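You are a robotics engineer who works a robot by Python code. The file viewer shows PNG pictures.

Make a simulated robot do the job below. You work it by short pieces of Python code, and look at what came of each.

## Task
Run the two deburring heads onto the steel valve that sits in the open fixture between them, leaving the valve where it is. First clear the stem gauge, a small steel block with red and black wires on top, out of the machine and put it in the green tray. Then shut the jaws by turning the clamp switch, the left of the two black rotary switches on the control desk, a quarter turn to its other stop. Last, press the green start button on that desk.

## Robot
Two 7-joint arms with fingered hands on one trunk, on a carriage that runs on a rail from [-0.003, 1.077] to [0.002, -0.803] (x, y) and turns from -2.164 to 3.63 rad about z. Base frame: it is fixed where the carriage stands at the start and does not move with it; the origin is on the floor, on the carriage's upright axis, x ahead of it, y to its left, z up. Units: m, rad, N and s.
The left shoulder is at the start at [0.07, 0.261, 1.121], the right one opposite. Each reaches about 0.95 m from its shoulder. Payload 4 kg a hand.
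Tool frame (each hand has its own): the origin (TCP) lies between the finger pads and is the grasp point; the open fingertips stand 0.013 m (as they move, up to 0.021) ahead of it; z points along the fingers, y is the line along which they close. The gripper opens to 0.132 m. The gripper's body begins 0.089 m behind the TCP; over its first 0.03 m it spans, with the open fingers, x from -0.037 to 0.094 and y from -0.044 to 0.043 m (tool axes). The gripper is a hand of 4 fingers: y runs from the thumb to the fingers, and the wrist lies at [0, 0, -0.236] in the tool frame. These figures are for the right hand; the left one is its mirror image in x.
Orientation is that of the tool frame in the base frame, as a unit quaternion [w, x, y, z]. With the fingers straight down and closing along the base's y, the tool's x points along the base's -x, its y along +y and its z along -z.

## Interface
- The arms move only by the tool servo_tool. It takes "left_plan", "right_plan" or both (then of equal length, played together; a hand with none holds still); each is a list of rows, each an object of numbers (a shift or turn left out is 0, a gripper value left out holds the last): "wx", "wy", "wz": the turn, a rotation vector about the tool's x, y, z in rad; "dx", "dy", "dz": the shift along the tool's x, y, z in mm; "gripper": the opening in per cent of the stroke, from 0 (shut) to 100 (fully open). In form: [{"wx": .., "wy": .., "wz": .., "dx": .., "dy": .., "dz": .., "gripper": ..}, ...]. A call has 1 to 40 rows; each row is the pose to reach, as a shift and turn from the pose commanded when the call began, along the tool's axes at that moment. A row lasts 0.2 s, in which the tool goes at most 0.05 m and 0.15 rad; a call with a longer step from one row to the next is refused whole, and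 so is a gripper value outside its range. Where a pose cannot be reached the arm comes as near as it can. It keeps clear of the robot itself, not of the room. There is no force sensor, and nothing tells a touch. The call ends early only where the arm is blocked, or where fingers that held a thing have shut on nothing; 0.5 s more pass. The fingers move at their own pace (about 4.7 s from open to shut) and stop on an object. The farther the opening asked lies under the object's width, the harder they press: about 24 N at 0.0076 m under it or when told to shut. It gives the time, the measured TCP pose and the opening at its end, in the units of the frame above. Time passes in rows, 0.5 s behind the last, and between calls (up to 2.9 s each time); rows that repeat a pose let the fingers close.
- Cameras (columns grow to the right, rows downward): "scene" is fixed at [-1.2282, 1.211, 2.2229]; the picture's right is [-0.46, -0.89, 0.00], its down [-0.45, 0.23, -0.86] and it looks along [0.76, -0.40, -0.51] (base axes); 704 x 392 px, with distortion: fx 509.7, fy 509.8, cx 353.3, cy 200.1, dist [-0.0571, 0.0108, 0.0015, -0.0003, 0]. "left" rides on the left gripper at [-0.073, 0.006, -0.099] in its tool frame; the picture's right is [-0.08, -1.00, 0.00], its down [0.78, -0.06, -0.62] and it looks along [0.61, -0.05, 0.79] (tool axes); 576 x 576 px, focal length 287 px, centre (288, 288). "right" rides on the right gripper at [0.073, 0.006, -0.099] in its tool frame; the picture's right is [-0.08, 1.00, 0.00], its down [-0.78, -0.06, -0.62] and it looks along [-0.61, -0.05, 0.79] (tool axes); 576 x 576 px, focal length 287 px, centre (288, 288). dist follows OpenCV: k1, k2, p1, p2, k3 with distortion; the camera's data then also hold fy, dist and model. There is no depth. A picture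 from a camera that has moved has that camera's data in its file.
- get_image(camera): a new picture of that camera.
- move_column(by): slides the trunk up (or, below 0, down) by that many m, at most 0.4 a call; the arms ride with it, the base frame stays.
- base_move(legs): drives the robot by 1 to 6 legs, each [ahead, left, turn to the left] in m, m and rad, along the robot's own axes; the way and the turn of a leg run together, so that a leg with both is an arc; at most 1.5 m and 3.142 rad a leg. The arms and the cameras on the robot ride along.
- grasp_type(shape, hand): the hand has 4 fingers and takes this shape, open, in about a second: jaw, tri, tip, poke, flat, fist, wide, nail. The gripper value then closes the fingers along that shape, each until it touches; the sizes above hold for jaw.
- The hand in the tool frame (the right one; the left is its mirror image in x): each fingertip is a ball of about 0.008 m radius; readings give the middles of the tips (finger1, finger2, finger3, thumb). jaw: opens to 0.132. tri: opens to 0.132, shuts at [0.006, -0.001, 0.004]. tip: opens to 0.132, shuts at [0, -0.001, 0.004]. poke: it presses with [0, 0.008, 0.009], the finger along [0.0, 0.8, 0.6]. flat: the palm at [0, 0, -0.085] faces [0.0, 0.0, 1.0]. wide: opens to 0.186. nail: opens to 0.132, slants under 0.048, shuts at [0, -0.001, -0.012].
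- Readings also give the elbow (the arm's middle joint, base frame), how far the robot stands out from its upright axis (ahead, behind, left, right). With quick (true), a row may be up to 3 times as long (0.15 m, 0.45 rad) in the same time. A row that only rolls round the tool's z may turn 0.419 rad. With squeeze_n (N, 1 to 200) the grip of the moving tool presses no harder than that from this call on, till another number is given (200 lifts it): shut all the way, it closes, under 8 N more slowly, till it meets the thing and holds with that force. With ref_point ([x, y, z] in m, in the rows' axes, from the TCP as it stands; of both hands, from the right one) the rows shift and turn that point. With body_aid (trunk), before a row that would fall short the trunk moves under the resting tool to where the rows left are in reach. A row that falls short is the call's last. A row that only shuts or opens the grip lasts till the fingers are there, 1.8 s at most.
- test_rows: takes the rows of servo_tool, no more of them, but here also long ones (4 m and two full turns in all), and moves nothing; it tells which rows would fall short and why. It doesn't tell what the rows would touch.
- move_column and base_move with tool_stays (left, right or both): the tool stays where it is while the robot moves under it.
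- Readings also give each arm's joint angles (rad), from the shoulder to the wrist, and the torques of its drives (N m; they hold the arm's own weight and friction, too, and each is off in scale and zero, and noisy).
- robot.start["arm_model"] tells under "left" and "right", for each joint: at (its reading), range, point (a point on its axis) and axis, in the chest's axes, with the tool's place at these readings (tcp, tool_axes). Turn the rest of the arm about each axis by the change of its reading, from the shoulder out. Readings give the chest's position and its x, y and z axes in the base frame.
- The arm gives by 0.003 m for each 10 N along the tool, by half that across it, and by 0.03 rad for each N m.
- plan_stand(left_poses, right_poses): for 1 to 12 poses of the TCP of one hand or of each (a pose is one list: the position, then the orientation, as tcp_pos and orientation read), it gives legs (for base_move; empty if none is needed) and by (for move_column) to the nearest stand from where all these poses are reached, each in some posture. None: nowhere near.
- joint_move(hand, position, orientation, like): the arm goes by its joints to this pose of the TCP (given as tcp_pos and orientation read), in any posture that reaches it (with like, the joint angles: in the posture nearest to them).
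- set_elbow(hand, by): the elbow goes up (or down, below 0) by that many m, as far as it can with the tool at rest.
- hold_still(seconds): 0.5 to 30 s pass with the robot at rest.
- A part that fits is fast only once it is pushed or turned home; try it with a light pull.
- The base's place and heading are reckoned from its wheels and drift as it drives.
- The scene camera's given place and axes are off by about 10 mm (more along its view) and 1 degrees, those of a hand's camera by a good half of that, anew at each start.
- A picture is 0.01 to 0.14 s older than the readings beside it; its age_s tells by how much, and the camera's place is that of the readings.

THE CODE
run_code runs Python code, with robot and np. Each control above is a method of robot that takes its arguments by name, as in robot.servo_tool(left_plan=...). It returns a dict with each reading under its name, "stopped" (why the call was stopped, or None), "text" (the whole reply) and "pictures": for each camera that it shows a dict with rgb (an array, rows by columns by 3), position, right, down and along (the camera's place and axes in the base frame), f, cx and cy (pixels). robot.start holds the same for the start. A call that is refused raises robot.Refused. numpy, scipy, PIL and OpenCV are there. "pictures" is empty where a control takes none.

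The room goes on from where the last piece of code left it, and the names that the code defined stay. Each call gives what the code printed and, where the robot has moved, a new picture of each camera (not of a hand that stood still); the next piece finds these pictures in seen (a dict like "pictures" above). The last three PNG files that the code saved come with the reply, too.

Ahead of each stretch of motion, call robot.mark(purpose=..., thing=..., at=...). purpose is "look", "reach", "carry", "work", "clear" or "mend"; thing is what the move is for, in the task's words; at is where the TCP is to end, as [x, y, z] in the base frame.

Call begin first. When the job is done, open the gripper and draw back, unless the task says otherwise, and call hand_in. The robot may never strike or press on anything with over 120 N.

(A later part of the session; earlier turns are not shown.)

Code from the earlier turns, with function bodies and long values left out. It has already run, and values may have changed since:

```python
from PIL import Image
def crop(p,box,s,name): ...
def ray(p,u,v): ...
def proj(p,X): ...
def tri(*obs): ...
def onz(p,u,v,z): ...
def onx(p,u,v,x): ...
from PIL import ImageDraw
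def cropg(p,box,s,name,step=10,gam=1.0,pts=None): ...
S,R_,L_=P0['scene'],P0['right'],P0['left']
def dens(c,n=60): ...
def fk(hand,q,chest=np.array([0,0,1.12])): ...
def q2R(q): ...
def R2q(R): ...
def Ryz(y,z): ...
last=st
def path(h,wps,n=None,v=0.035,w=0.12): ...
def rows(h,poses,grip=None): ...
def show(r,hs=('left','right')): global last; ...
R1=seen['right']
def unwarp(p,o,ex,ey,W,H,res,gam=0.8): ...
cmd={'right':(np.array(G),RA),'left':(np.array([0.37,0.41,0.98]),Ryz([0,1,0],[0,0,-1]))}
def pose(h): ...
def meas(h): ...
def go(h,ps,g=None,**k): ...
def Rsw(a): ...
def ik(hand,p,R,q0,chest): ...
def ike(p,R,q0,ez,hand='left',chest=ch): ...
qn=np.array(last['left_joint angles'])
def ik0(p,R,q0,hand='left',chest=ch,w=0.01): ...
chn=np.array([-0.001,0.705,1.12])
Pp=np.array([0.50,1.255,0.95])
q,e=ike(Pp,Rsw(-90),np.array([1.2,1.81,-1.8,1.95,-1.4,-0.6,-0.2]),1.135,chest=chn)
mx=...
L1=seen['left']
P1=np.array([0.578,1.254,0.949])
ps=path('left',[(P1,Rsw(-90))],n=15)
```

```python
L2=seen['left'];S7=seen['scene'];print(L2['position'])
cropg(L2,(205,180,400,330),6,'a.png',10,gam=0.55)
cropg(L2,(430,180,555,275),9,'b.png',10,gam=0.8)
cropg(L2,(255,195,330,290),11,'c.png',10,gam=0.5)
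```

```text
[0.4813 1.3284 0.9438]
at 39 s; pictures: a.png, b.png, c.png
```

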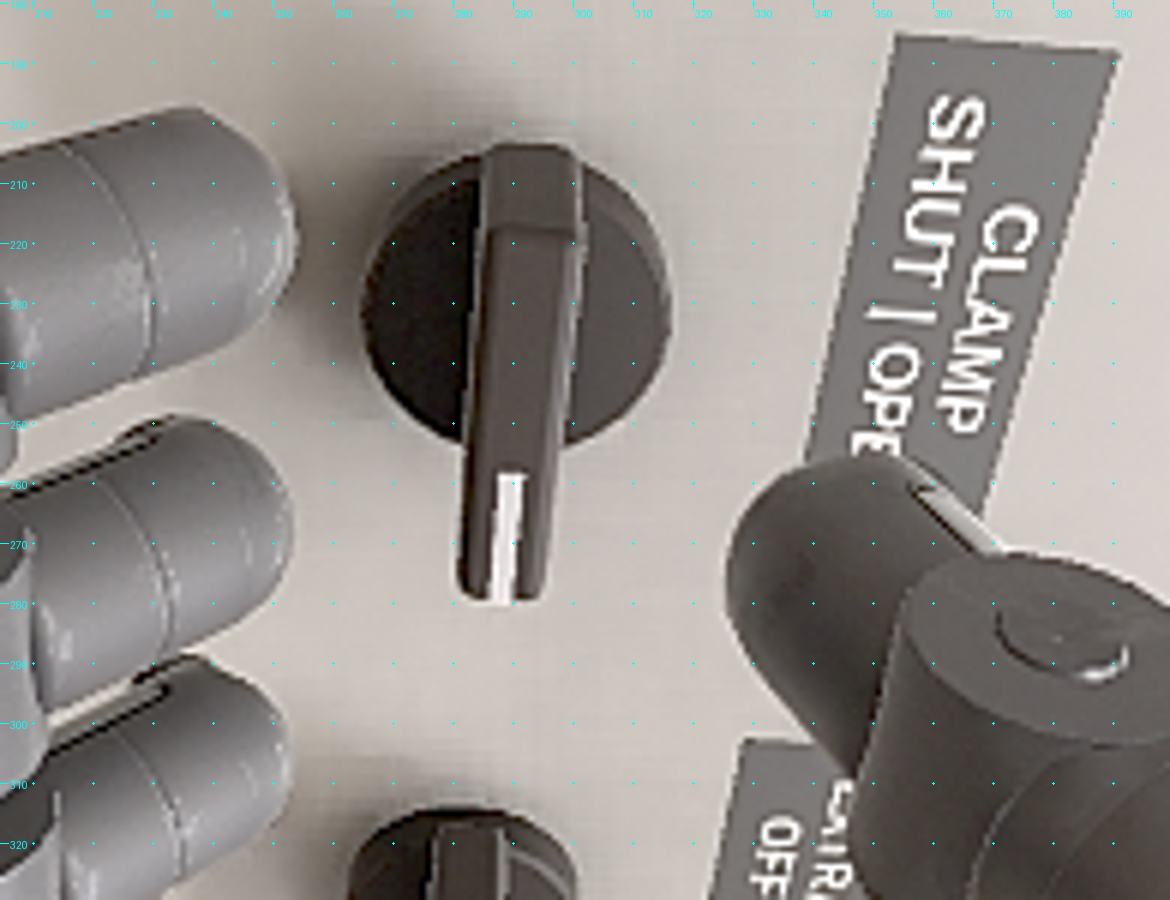

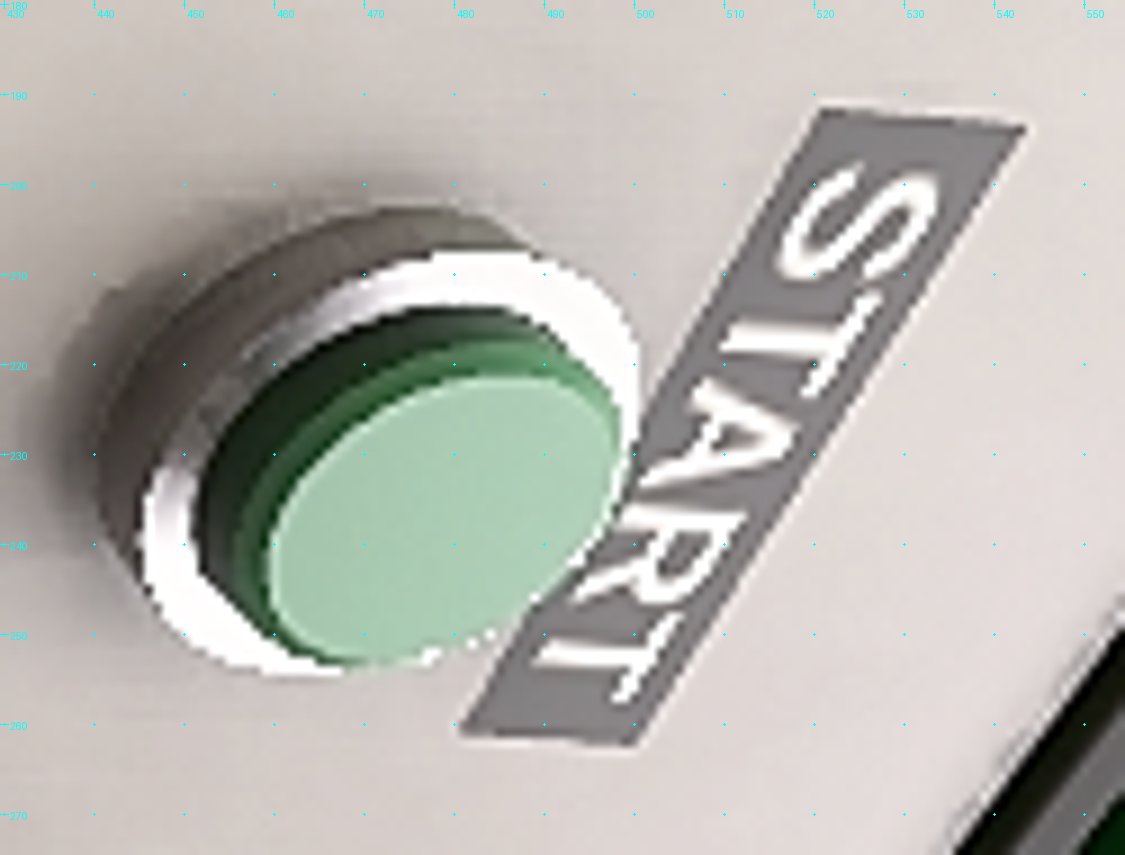

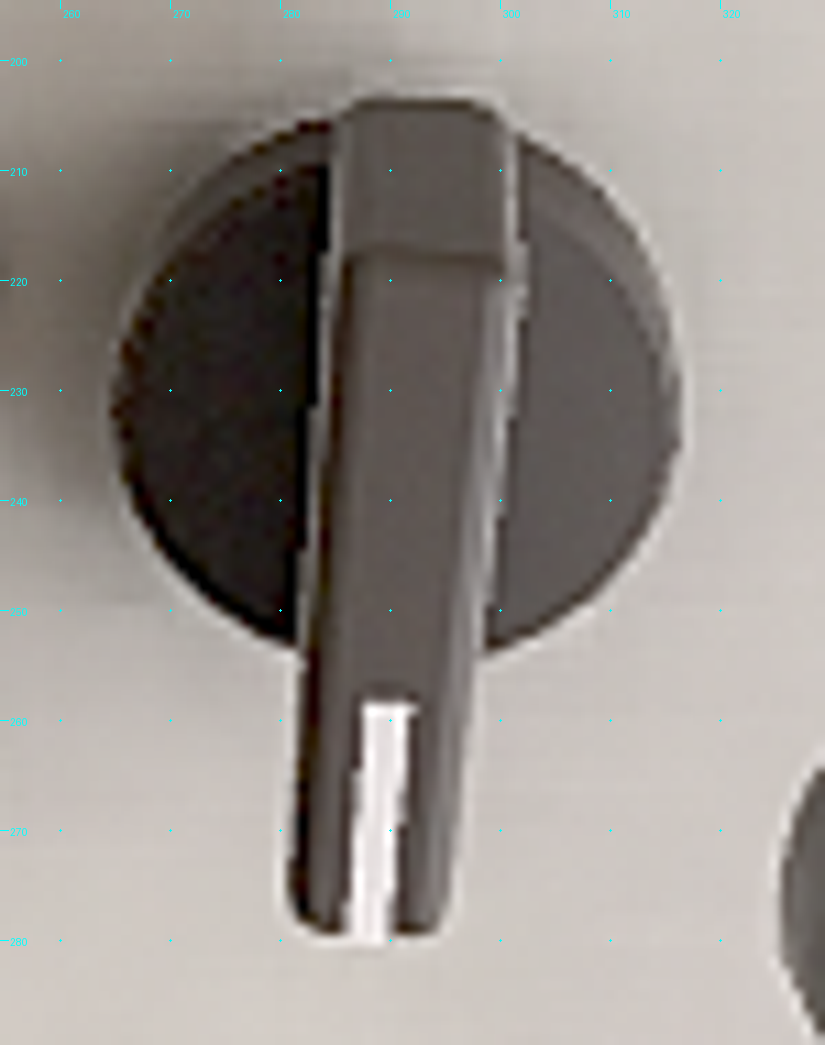

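```python
M={'lab1':((335.5,153.7),(353.5,184.9)),'lab2':((362.6,156.4),(391.2,187.8)),'st1':((456.8,158.7),(520.6,191.4)),'st2':((473.6,160.3),(543.8,193.4)),'st3':((433.6,215.2),(480.3,261.2)),'st4':((448.6,216.4),(500.2,262.4)),
'screw':((165,121),(115,141)),'green':((427.4,192.6),(478.9,237.3)),'barL':((291.3,174.3),(293,217.7)),'markin':((289,205.7),(289.8,258.4)),'markout':((287.8,224.4),(287.8,280.3)),'discA':((270.6,190.5),(264.8,232.5)),'discB':((308.5,190.5),(316.3,233))}
for k,(a,b) in M.items():print(k,tri((L1,*a),(L2,*b)))
p,Rr=meas('left')
for t in last['left_fingertips']:
    X=p+Rr.apply(t);print(X.round(4),proj(L2,X).round(1),(287*0.008/((X-L2['position'])@L2['along'])).round(1))
```

```text
lab1 (array([0.6478, 1.2763, 0.9851]), [0.0004, 0.0004])
lab2 (array([0.6497, 1.2758, 1.0077]), [0.0003, 0.0003])
st1 (array([0.6494, 1.2801, 1.0836]), [0.0004, 0.0004])
st2 (array([0.6488, 1.2802, 1.0974]), [0.0004, 0.0004])
st3 (array([0.6483, 1.2321, 1.0832]), [0.0005, 0.0005])
st4 (array([0.6485, 1.2321, 1.0973]), [0.0004, 0.0004])
screw (array([0.6484, 1.2885, 0.8541]), [0.0001, 0.0001])
green (array([0.6352, 1.2559, 1.0632]), [0.0005, 0.0005])
barL (array([0.618 , 1.2667, 0.9507]), [0.0002, 0.0002])
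markin (array([0.6154, 1.244 , 0.9509]), [0.0002, 0.0002])
markout (array([0.6177, 1.2272, 0.9512]), [0.0003, 0.0003])
discA (array([0.6393, 1.2461, 0.9354]), [0.0002, 0.0002])
discB (array([0.6382, 1.249 , 0.9666]), [0.0002, 0.0002])
[0.5831 1.277  0.9245] [229.1 226.1] 20.7
[0.5833 1.2546 0.9252] [233.2 273.3] 18.4
[0.5831 1.2311 0.9242] [233.  312.9] 16.5
[0.5825 1.2537 0.9737] [343.3 283.3] 18.1
at 39 s; pictures: none, as the robot has not moved
```

```python
def overlay(pic,p,Rr,tips,box,s,name,gam=0.55):
    cropg(pic,box,s,name,20,gam)
    im=Image.open(name);d=ImageDraw.Draw(im)
    for t in tips:
        X=np.array(p)+Rr.apply(t);v=X-pic['position'];v/=np.linalg.norm(v)
        a=np.cross(v,[0.3,0.5,0.8]);a/=np.linalg.norm(a);b=np.cross(v,a)
        pts=[(proj(pic,X+0.008*(np.cos(th)*a+np.sin(th)*b))+0.5-box[:2])*s for th in np.linspace(0,2*np.pi,40)]
        d.line([tuple(x) for x in pts],fill=(255,0,0))
    im.save(name)
overlay(L2,p,Rr,last['left_fingertips'],(190,180,400,345),5,'a.png')
overlay(R1,[0.613, 0.1036, 0.9251],q2R([-0.003, 0.709, 0.705, -0.001]),[[0.0231, 0.045, 0.004], [0.0003, 0.0439, 0.005], [-0.0229, 0.0438, 0.0048], [0.0002, -0.0464, 0.004]],(150,180,430,345),4,'b.png')
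```

```text
at 39 s; pictures: a.png, b.png
```

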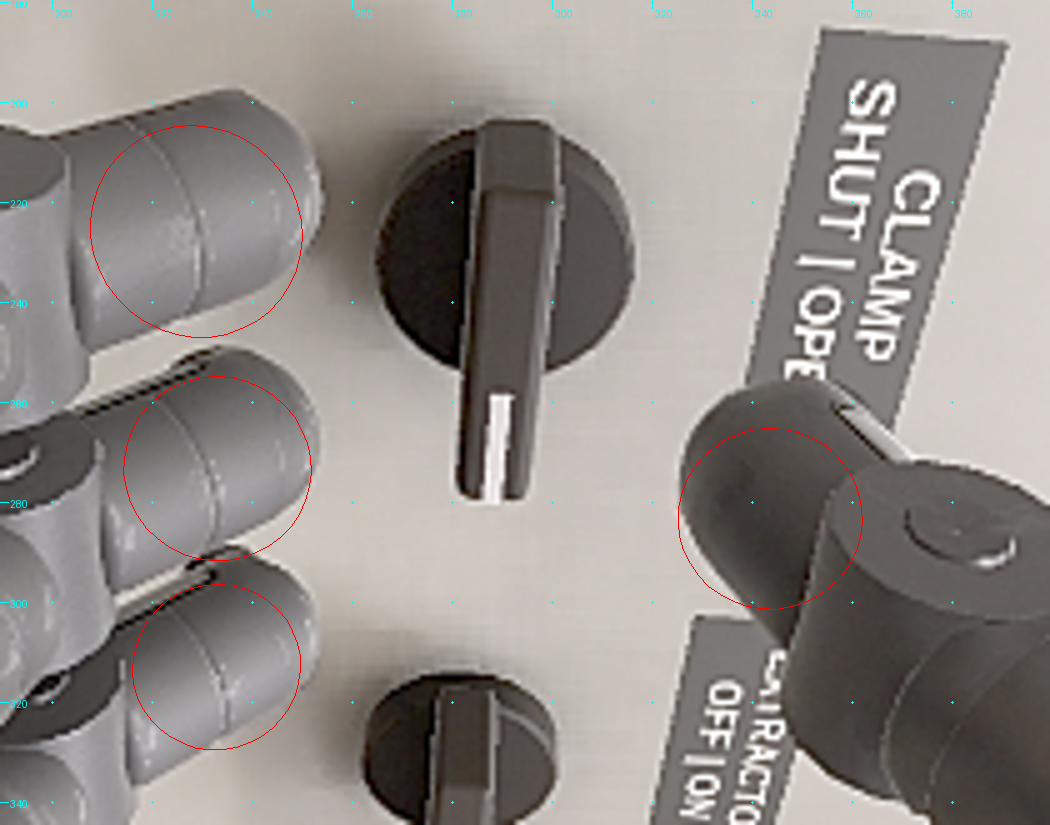

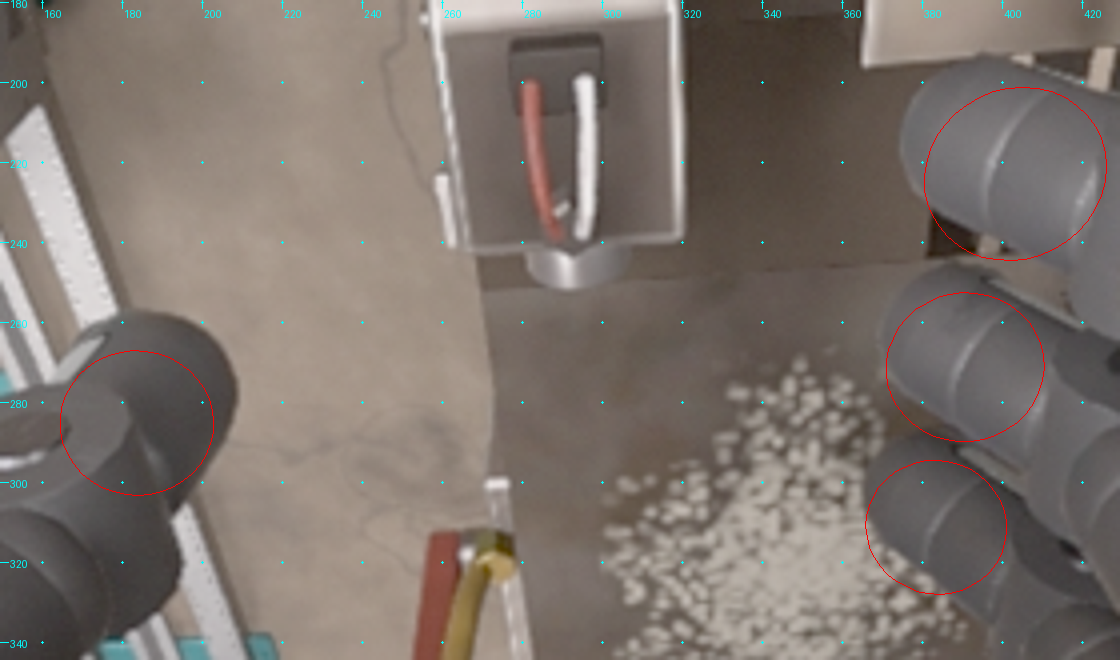

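```python
K=np.array([0.6205,1.2457,0.9503])
ps=path('left',[([0.60,1.247,0.950],Rsw(-90)),(K,Rsw(-90))],n=5)
ps+=[ps[-1]]
robot.mark(purpose='reach',thing='clamp switch',at=K.tolist())
r=go('left',ps,[24,24,22,20,18,0])
L3=None
```

```text
t 42.6 stopped None base [-0.0012, 0.7049, -0.008] chest [-0.0027, 0.7053, 1.1213] out [0.636, 0.219, 0.698, 1.72]
left [0.6212, 1.2455, 0.949] [0.498, -0.501, 0.502, -0.499] w 0.0048 elbow [0.1054, 1.3352, 1.1023] 
  q [1.199, 1.559, -1.752, 1.74, -1.271, -0.574, -0.347] 
  tq [9.66, 4.96, 8.14, -0.19, 0.74, -0.7, 0.14] 
  tips [[-0.0229, 0.008, 0.0053], [0.0001, 0.01, 0.0053], [0.0228, 0.0097, 0.005], [-0.0002, -0.0106, 0.0032]]
at 43 s; pictures: scene, left
```

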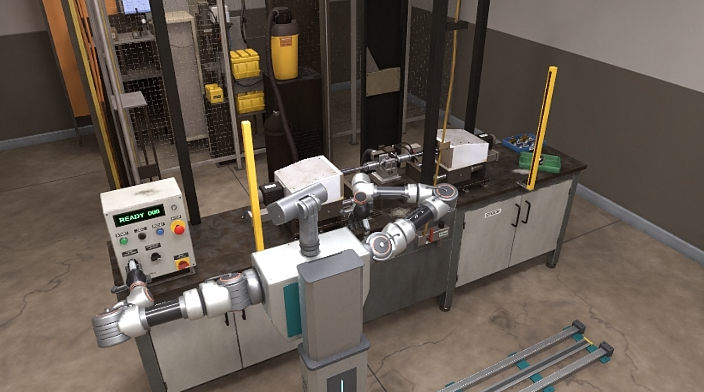

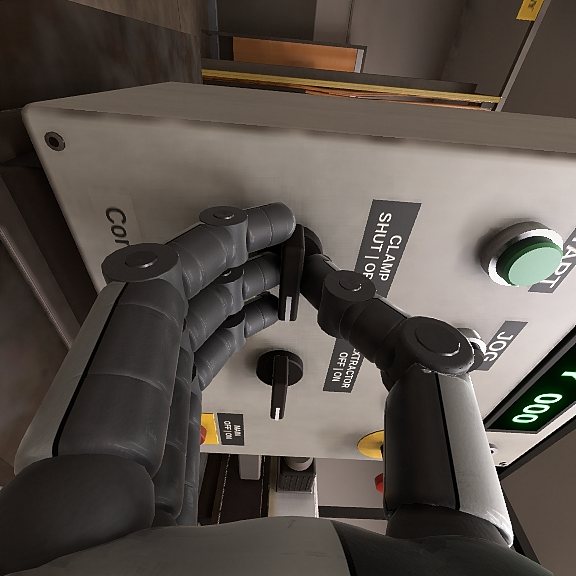

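```python
L3=seen['left'];S8=seen['scene']
print('green',tri((L1,427.4,192.6),(L2,478.9,237.3),(L3,535,265)))
print(robot.test_rows(left_plan=rows('left',[(K,Rsw(-90-a)) for a in range(10,100,10)]))['text'])
robot.mark(purpose='work',thing='clamp switch',at=K.tolist())
r=go('left',[(K,Rsw(-90-a)) for a in (4,11,19,26,30)])
```

```text
green (array([0.6376, 1.2547, 1.0644]), [0.0008, 0.0004, 0.0006])
every row is in reach
left fingertips at the last pose, as now bent (base frame): [[0.626, 1.238, 0.927], [0.626, 1.236, 0.95], [0.626, 1.236, 0.973], [0.624, 1.257, 0.95]]
t 44.1 stopped None base [-0.0012, 0.7048, -0.008] chest [-0.0023, 0.7052, 1.1213] out [0.636, 0.219, 0.698, 1.72]
left [0.6208, 1.2448, 0.9492] [-0.354, 0.613, -0.355, 0.611] w 0.0052 elbow [0.1044, 1.3396, 1.1021] 
  q [1.169, 1.557, -1.724, 1.738, -1.276, -0.583, 0.18] 
  tq [10.7, 7.67, 9.51, -0.97, 0.88, -1.57, 0.14] 
  tips [[-0.0229, 0.008, 0.0053], [0.0001, 0.01, 0.0053], [0.0228, 0.0097, 0.005], [-0.0002, -0.0106, 0.0032]]
at 44 s; pictures: scene, left
```

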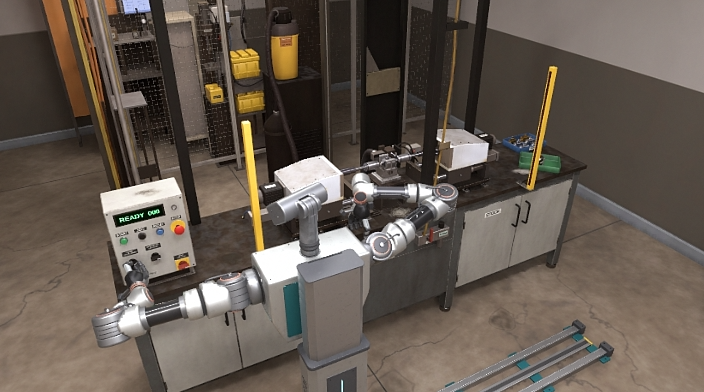

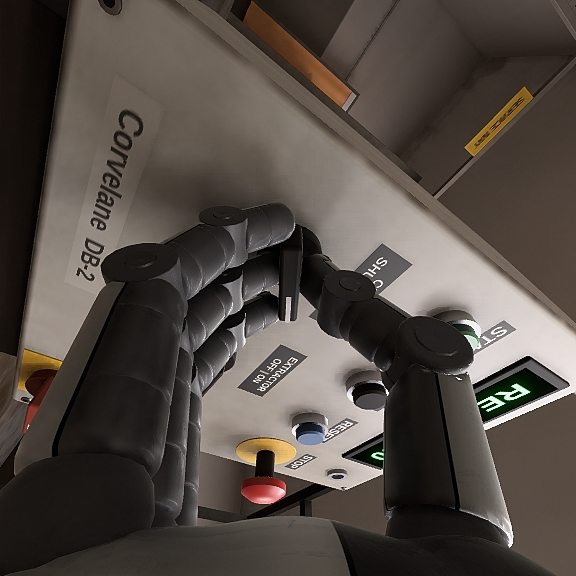

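```python
robot.mark(purpose='work',thing='clamp switch',at=K.tolist())
r=go('left',[(K,Rsw(-90-a)) for a in (36,45,54,63,72,80,86,90,91.5)])
```

```text
t 46.6 stopped None base [-0.0012, 0.7049, -0.008] chest [-0.0006, 0.705, 1.1209] out [0.636, 0.219, 0.698, 1.72]
left [0.6205, 1.2441, 0.948] [0.009, 0.707, 0.007, 0.707] w 0.0056 elbow [0.1042, 1.3416, 1.1016] 
  q [1.112, 1.557, -1.669, 1.74, -1.279, -0.586, 1.253] 
  tq [12.49, 10.25, 10.9, -1.44, 1.29, -2.23, 0.38] 
  tips [[-0.0236, 0.0067, 0.0043], [0.0001, 0.01, 0.0053], [0.0238, 0.0112, 0.0052], [-0.0002, -0.0099, 0.0026]]
at 47 s; pictures: scene, left
```

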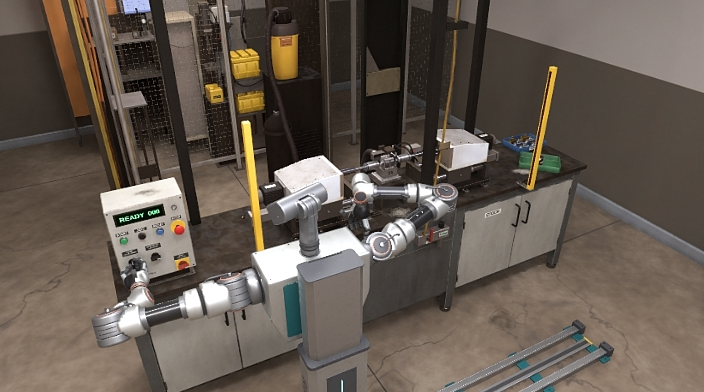

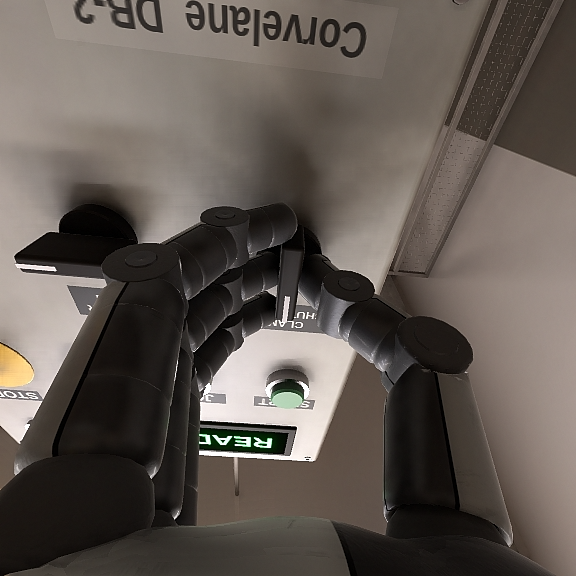

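```python
L4=seen['left'];S9=seen['scene']
print('green',tri((L2,478.9,237.3),(L3,535,265),(L4,287.5,400.5)))
RP=Rsw(-180)
B0=np.array([0.585,1.262,1.063])
ps=[cmd['left']]+path('left',[([0.59,1.246,0.953],RP),([0.582,1.254,1.005],RP),(B0,RP)],n=8)
robot.mark(purpose='clear',thing='clamp switch',at=B0.tolist())
r=go('left',ps,19)
```

```text
green (array([0.6343, 1.2558, 1.0618]), [0.0003, 0.0009, 0.0007])
t 49.6 stopped None base [-0.0012, 0.7048, -0.008] chest [-0.0031, 0.7061, 1.1213] out [0.599, 0.219, 0.704, 1.72]
left [0.5836, 1.2626, 1.0643] [0.003, 0.707, 0.001, 0.707] w 0.0255 elbow [0.0318, 1.3387, 1.1328] 
  q [1.278, 1.77, -1.578, 1.911, -1.126, -0.333, 1.108] 
  tq [5.65, 3.56, 8.23, -0.49, 0.72, -0.7, 0.19] 
  tips [[-0.0238, 0.0212, 0.0049], [-0.0008, 0.0202, 0.0044], [0.0227, 0.0214, 0.0045], [-0.0006, -0.022, 0.0031]]
at 50 s; pictures: scene, left
```

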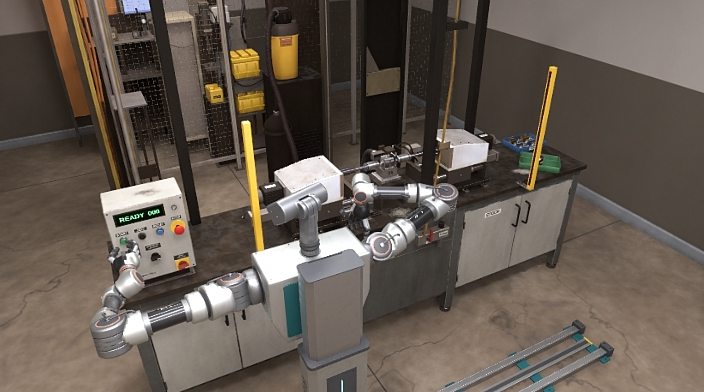

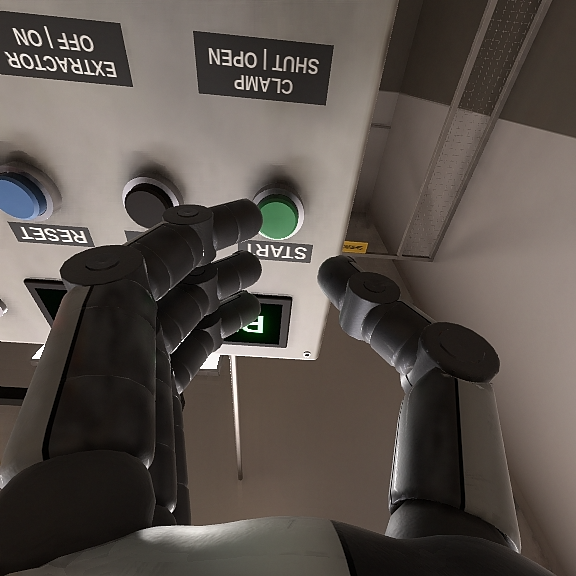

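```python
L5=seen['left']
def sceneavg(n=4):
    ims=[robot.get_image(camera='scene')['pictures']['scene'] for _ in range(n)]
    p=dict(ims[0]);p['rgb']=np.mean([i['rgb'] for i in ims],0).astype(np.uint8);return p
S10=seen['scene']
def side(ps,box,s,name,gam=0.8):
    a=np.concatenate([p['rgb'][box[1]:box[3],box[0]:box[2]] for p in ps],0)
    im=Image.fromarray((255*(a/255.)**gam).astype(np.uint8));im.resize((im.width*s,im.height*s),Image.BICUBIC).save(name)
side([S8,S10],(350,140,430,180),14,'a.png')
```

```text
at 50 s; pictures: a.png
```

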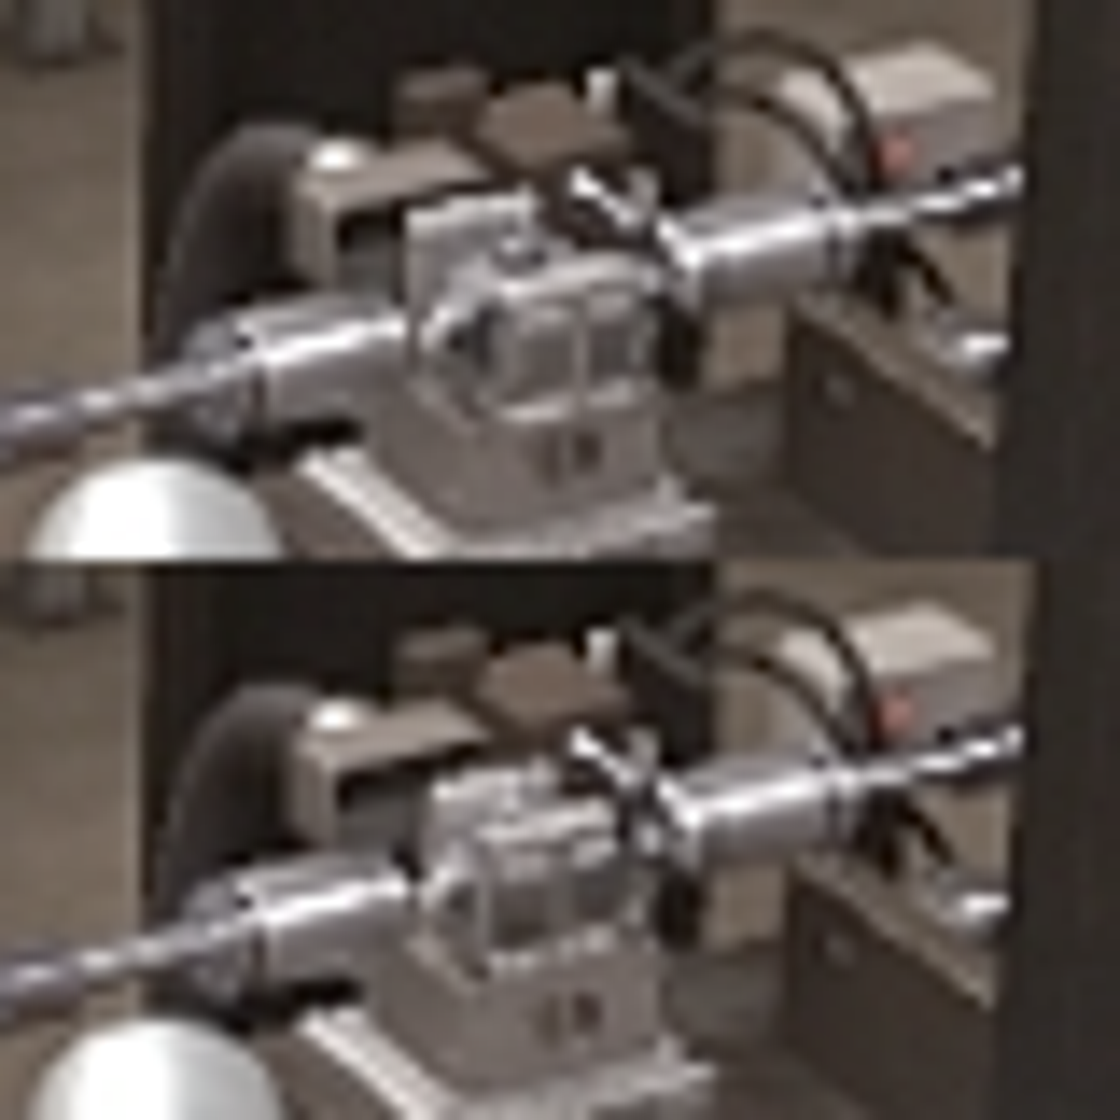

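```python
print('green',tri((L4,287.5,400.5),(L5,278,217)),tri((L2,478.9,237.3),(L3,535,265),(L4,287.5,400.5),(L5,278,217)))
robot.mark(purpose='reach',thing='green start button',at=B0.tolist())
r=robot.grasp_type(shape='poke',hand='left');show(r,('left',))
```

```text
green (array([0.6303, 1.2558, 1.0563]), [0.0008, 0.0008]) (array([0.6325, 1.2565, 1.059 ]), [0.0015, 0.0007, 0.0013, 0.0017])
t 51.2 stopped None base [-0.0012, 0.7048, -0.008] chest [-0.0031, 0.706, 1.1213] out [0.596, 0.219, 0.704, 1.72]
left [0.5837, 1.2625, 1.0639] [0.002, 0.707, 0.002, 0.707] w 0.0001 elbow [0.0318, 1.3387, 1.1328] 
  q [1.278, 1.77, -1.58, 1.911, -1.127, -0.335, 1.11] 
  tq [5.94, 4.18, 8.43, -0.75, 0.87, -0.61, 0.18] 
  tips [[-0.0227, 0.0105, -0.0321], [0.0001, 0.0143, -0.0273], [0.0227, 0.0091, -0.0287], [-0.0002, 0.0032, 0.0006]]
at 51 s; pictures: scene, left
```

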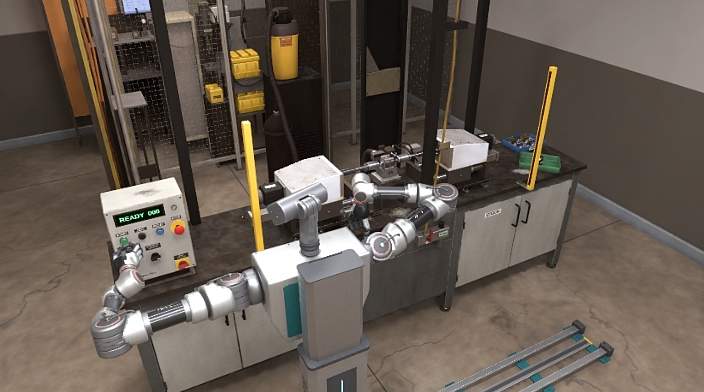

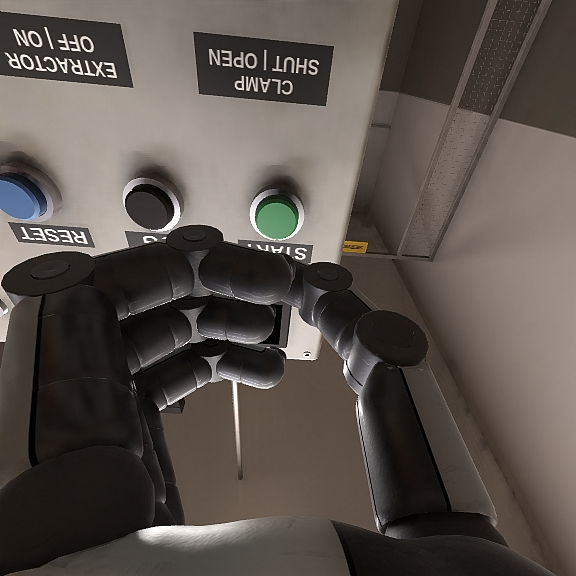

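```python
B1=np.array([0.633,1.2587,1.0608])
ps=[(np.array([x,y,z]),RP) for x,y,z in[(0.595,1.2605,1.062),(0.610,1.259,1.061),(0.621,1.2587,1.0608),(0.628,1.2587,1.0608),tuple(B1)]]
robot.mark(purpose='work',thing='green start button',at=B1.tolist())
r=go('left',ps)
```

```text
t 52.7 stopped None base [-0.0012, 0.7049, -0.008] chest [-0.0047, 0.7071, 1.1201] out [0.638, 0.219, 0.707, 1.72]
left [0.6241, 1.2623, 1.0624] [0.0, 0.707, 0.002, 0.707] w 0.0001 elbow [0.0752, 1.3361, 1.1193] 
  q [1.257, 1.653, -1.543, 1.812, -1.045, -0.33, 1.028] 
  tq [10.43, -3.43, 11.22, 1.59, 0.54, -0.31, 0.25] 
  tips [[-0.0226, 0.0115, -0.033], [0.0003, 0.0109, -0.0323], [0.0226, 0.0111, -0.0329], [-0.0002, 0.0032, 0.0006]]
at 53 s; pictures: scene, left
```

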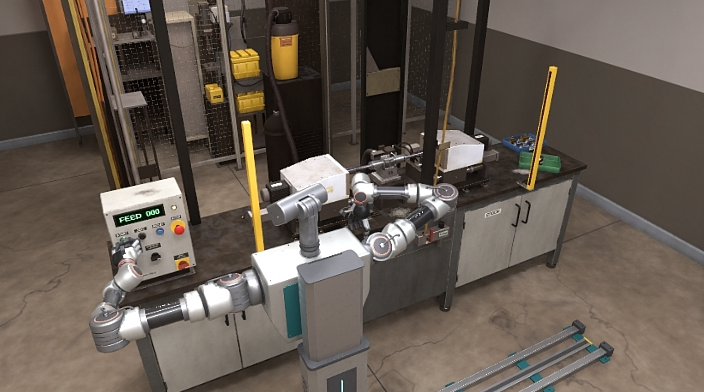

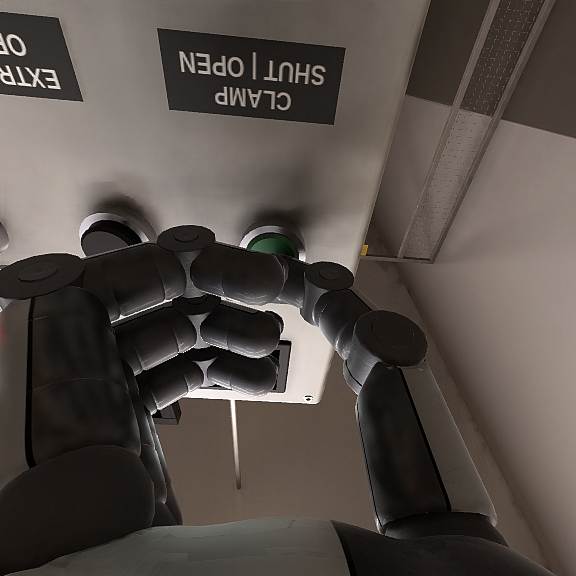

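```python
E=np.array([0.50,1.27,1.0])
ps=path('left',[([0.585,1.26,1.058],RP),(E,RP)],n=7)
t=robot.test_rows(left_plan=rows('left',ps))['text'];print(t)
if not t.startswith('every'):
    E=np.array([0.54,1.27,1.06]);ps=path('left',[(E,RP)],n=6)
robot.mark(purpose='clear',thing='green start button',at=E.tolist())
r=go('left',ps)
r=robot.grasp_type(shape='jaw',hand='left');show(r,('left',))
S11=robot.get_image(camera='scene')['pictures']['scene']
side([S10,S11],(320,125,500,190),7,'a.png')
cropg(S11,(90,170,210,300),7,'b.png',50)
cropg(S11,(495,125,585,190),10,'c.png',50,gam=0.8)
```

```text
every row is in reach
left fingertips at the last pose, as now bent (base frame): [[0.467, 1.259, 0.977], [0.467, 1.259, 1.0], [0.467, 1.259, 1.023], [0.503, 1.269, 1.0]]
t 56.6 stopped None base [-0.0012, 0.7049, -0.008] chest [-0.0022, 0.7045, 1.119] out [0.515, 0.218, 0.697, 1.72]
left [0.4986, 1.2704, 0.9988] [0.001, 0.707, 0.002, 0.708] w 0.0001 elbow [-0.0283, 1.3297, 1.1442] 
  q [1.258, 1.937, -1.761, 1.993, -1.508, -0.492, 1.431] 
  tq [1.91, 4.12, 7.71, -0.34, 0.93, -0.63, 0.21] 
  tips [[-0.0226, 0.0115, -0.033], [0.0003, 0.0109, -0.0323], [0.0226, 0.0111, -0.0329], [0.0006, -0.0004, 0.0039]]
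t 57.6 stopped None base [-0.0012, 0.7048, -0.008] chest [-0.002, 0.7045, 1.119] out [0.515, 0.218, 0.697, 1.72]
left [0.4991, 1.2704, 0.9989] [0.003, 0.707, 0.002, 0.707] w 0.1296 elbow [-0.0283, 1.3297, 1.1442] 
  q [1.258, 1.937, -1.759, 1.993, -1.506, -0.49, 1.429] 
  tq [2.25, 4.83, 7.52, -0.1, 0.91, -0.71, 0.2] 
  tips [[-0.0226, 0.0699, 0.0063], [-0.0002, 0.0702, 0.0059], [0.0225, 0.0698, 0.0062], [-0.0001, -0.0726, 0.0054]]
at 58 s; pictures: scene, left, a.png, b.png, c.png
```

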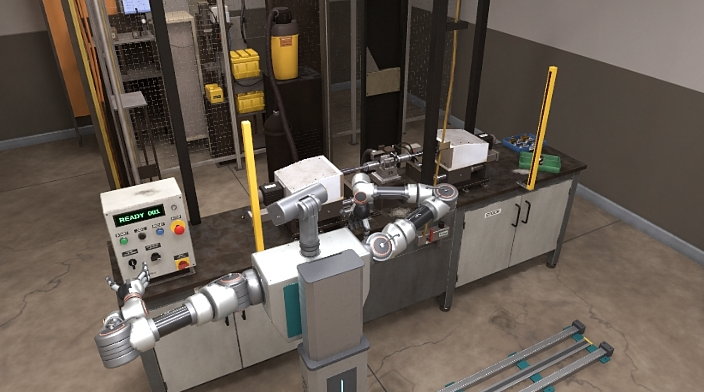

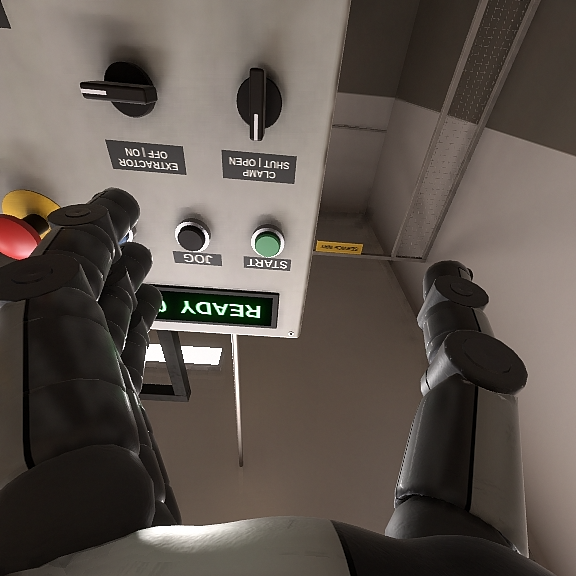

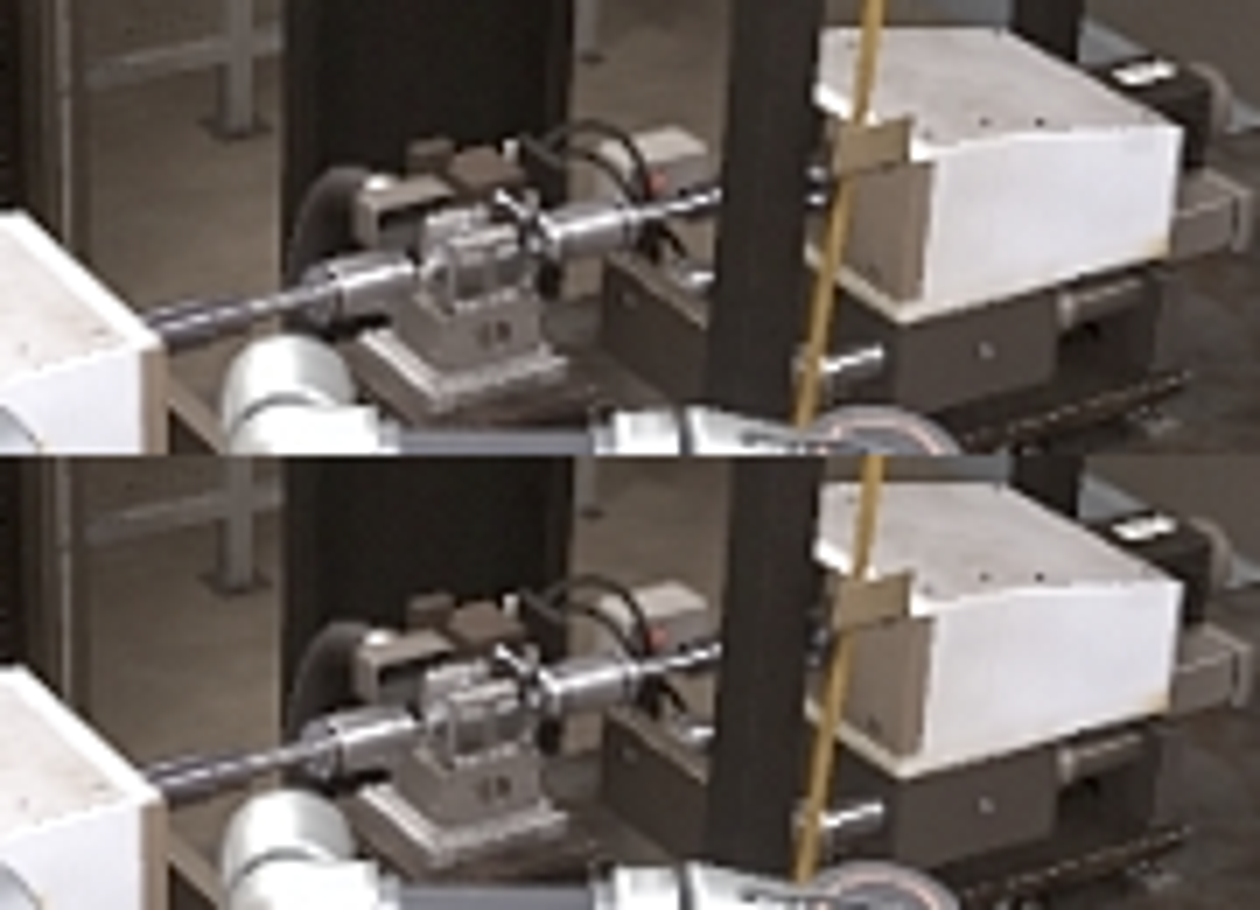

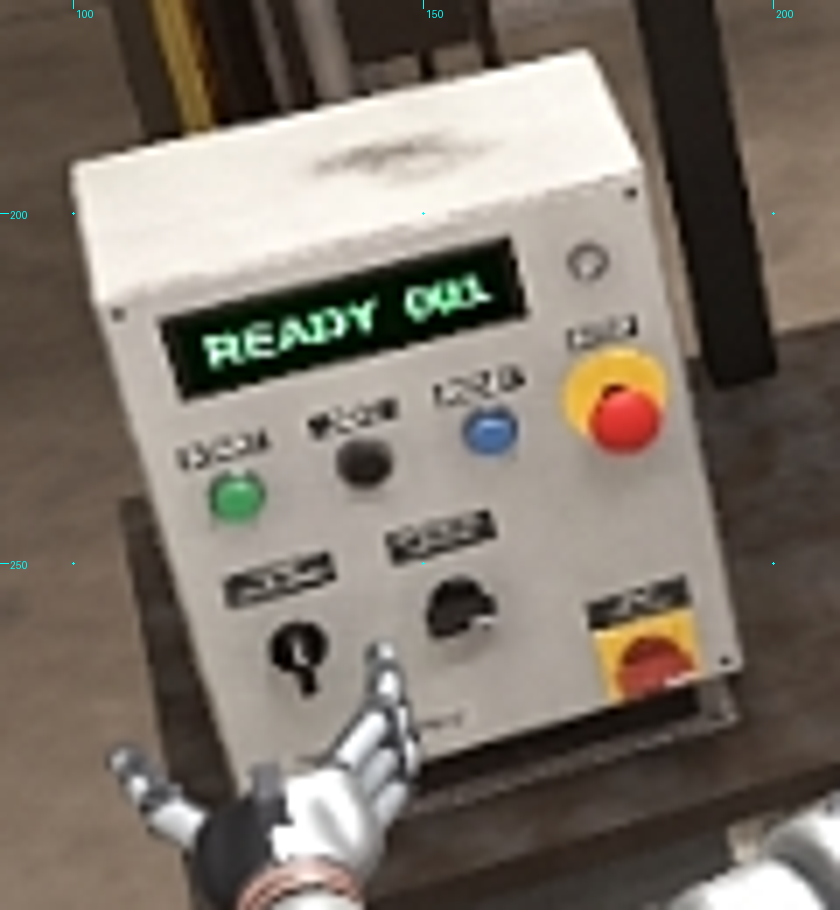

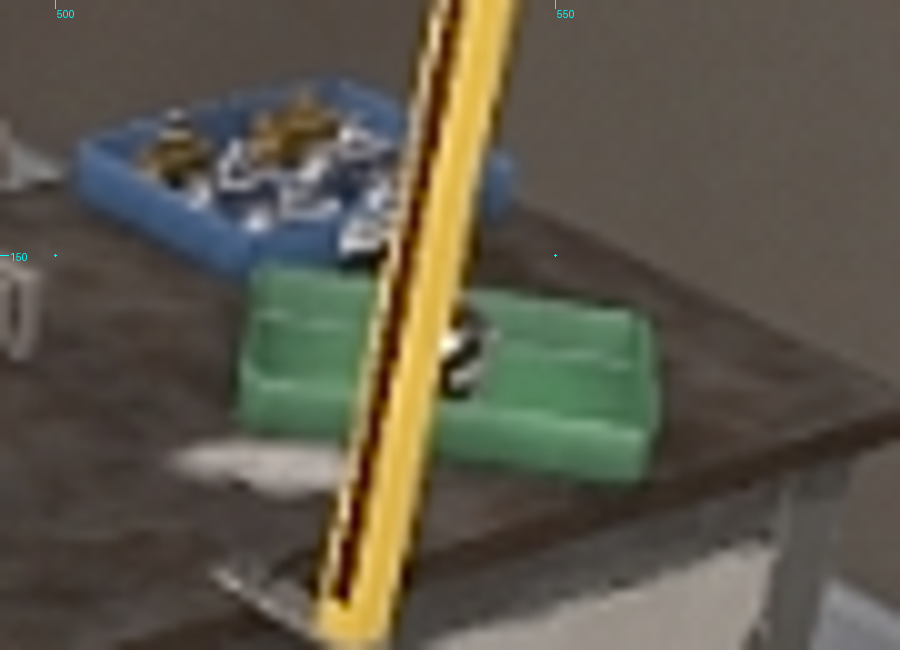

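Request:
hand_in()

```text
Handed in.
```

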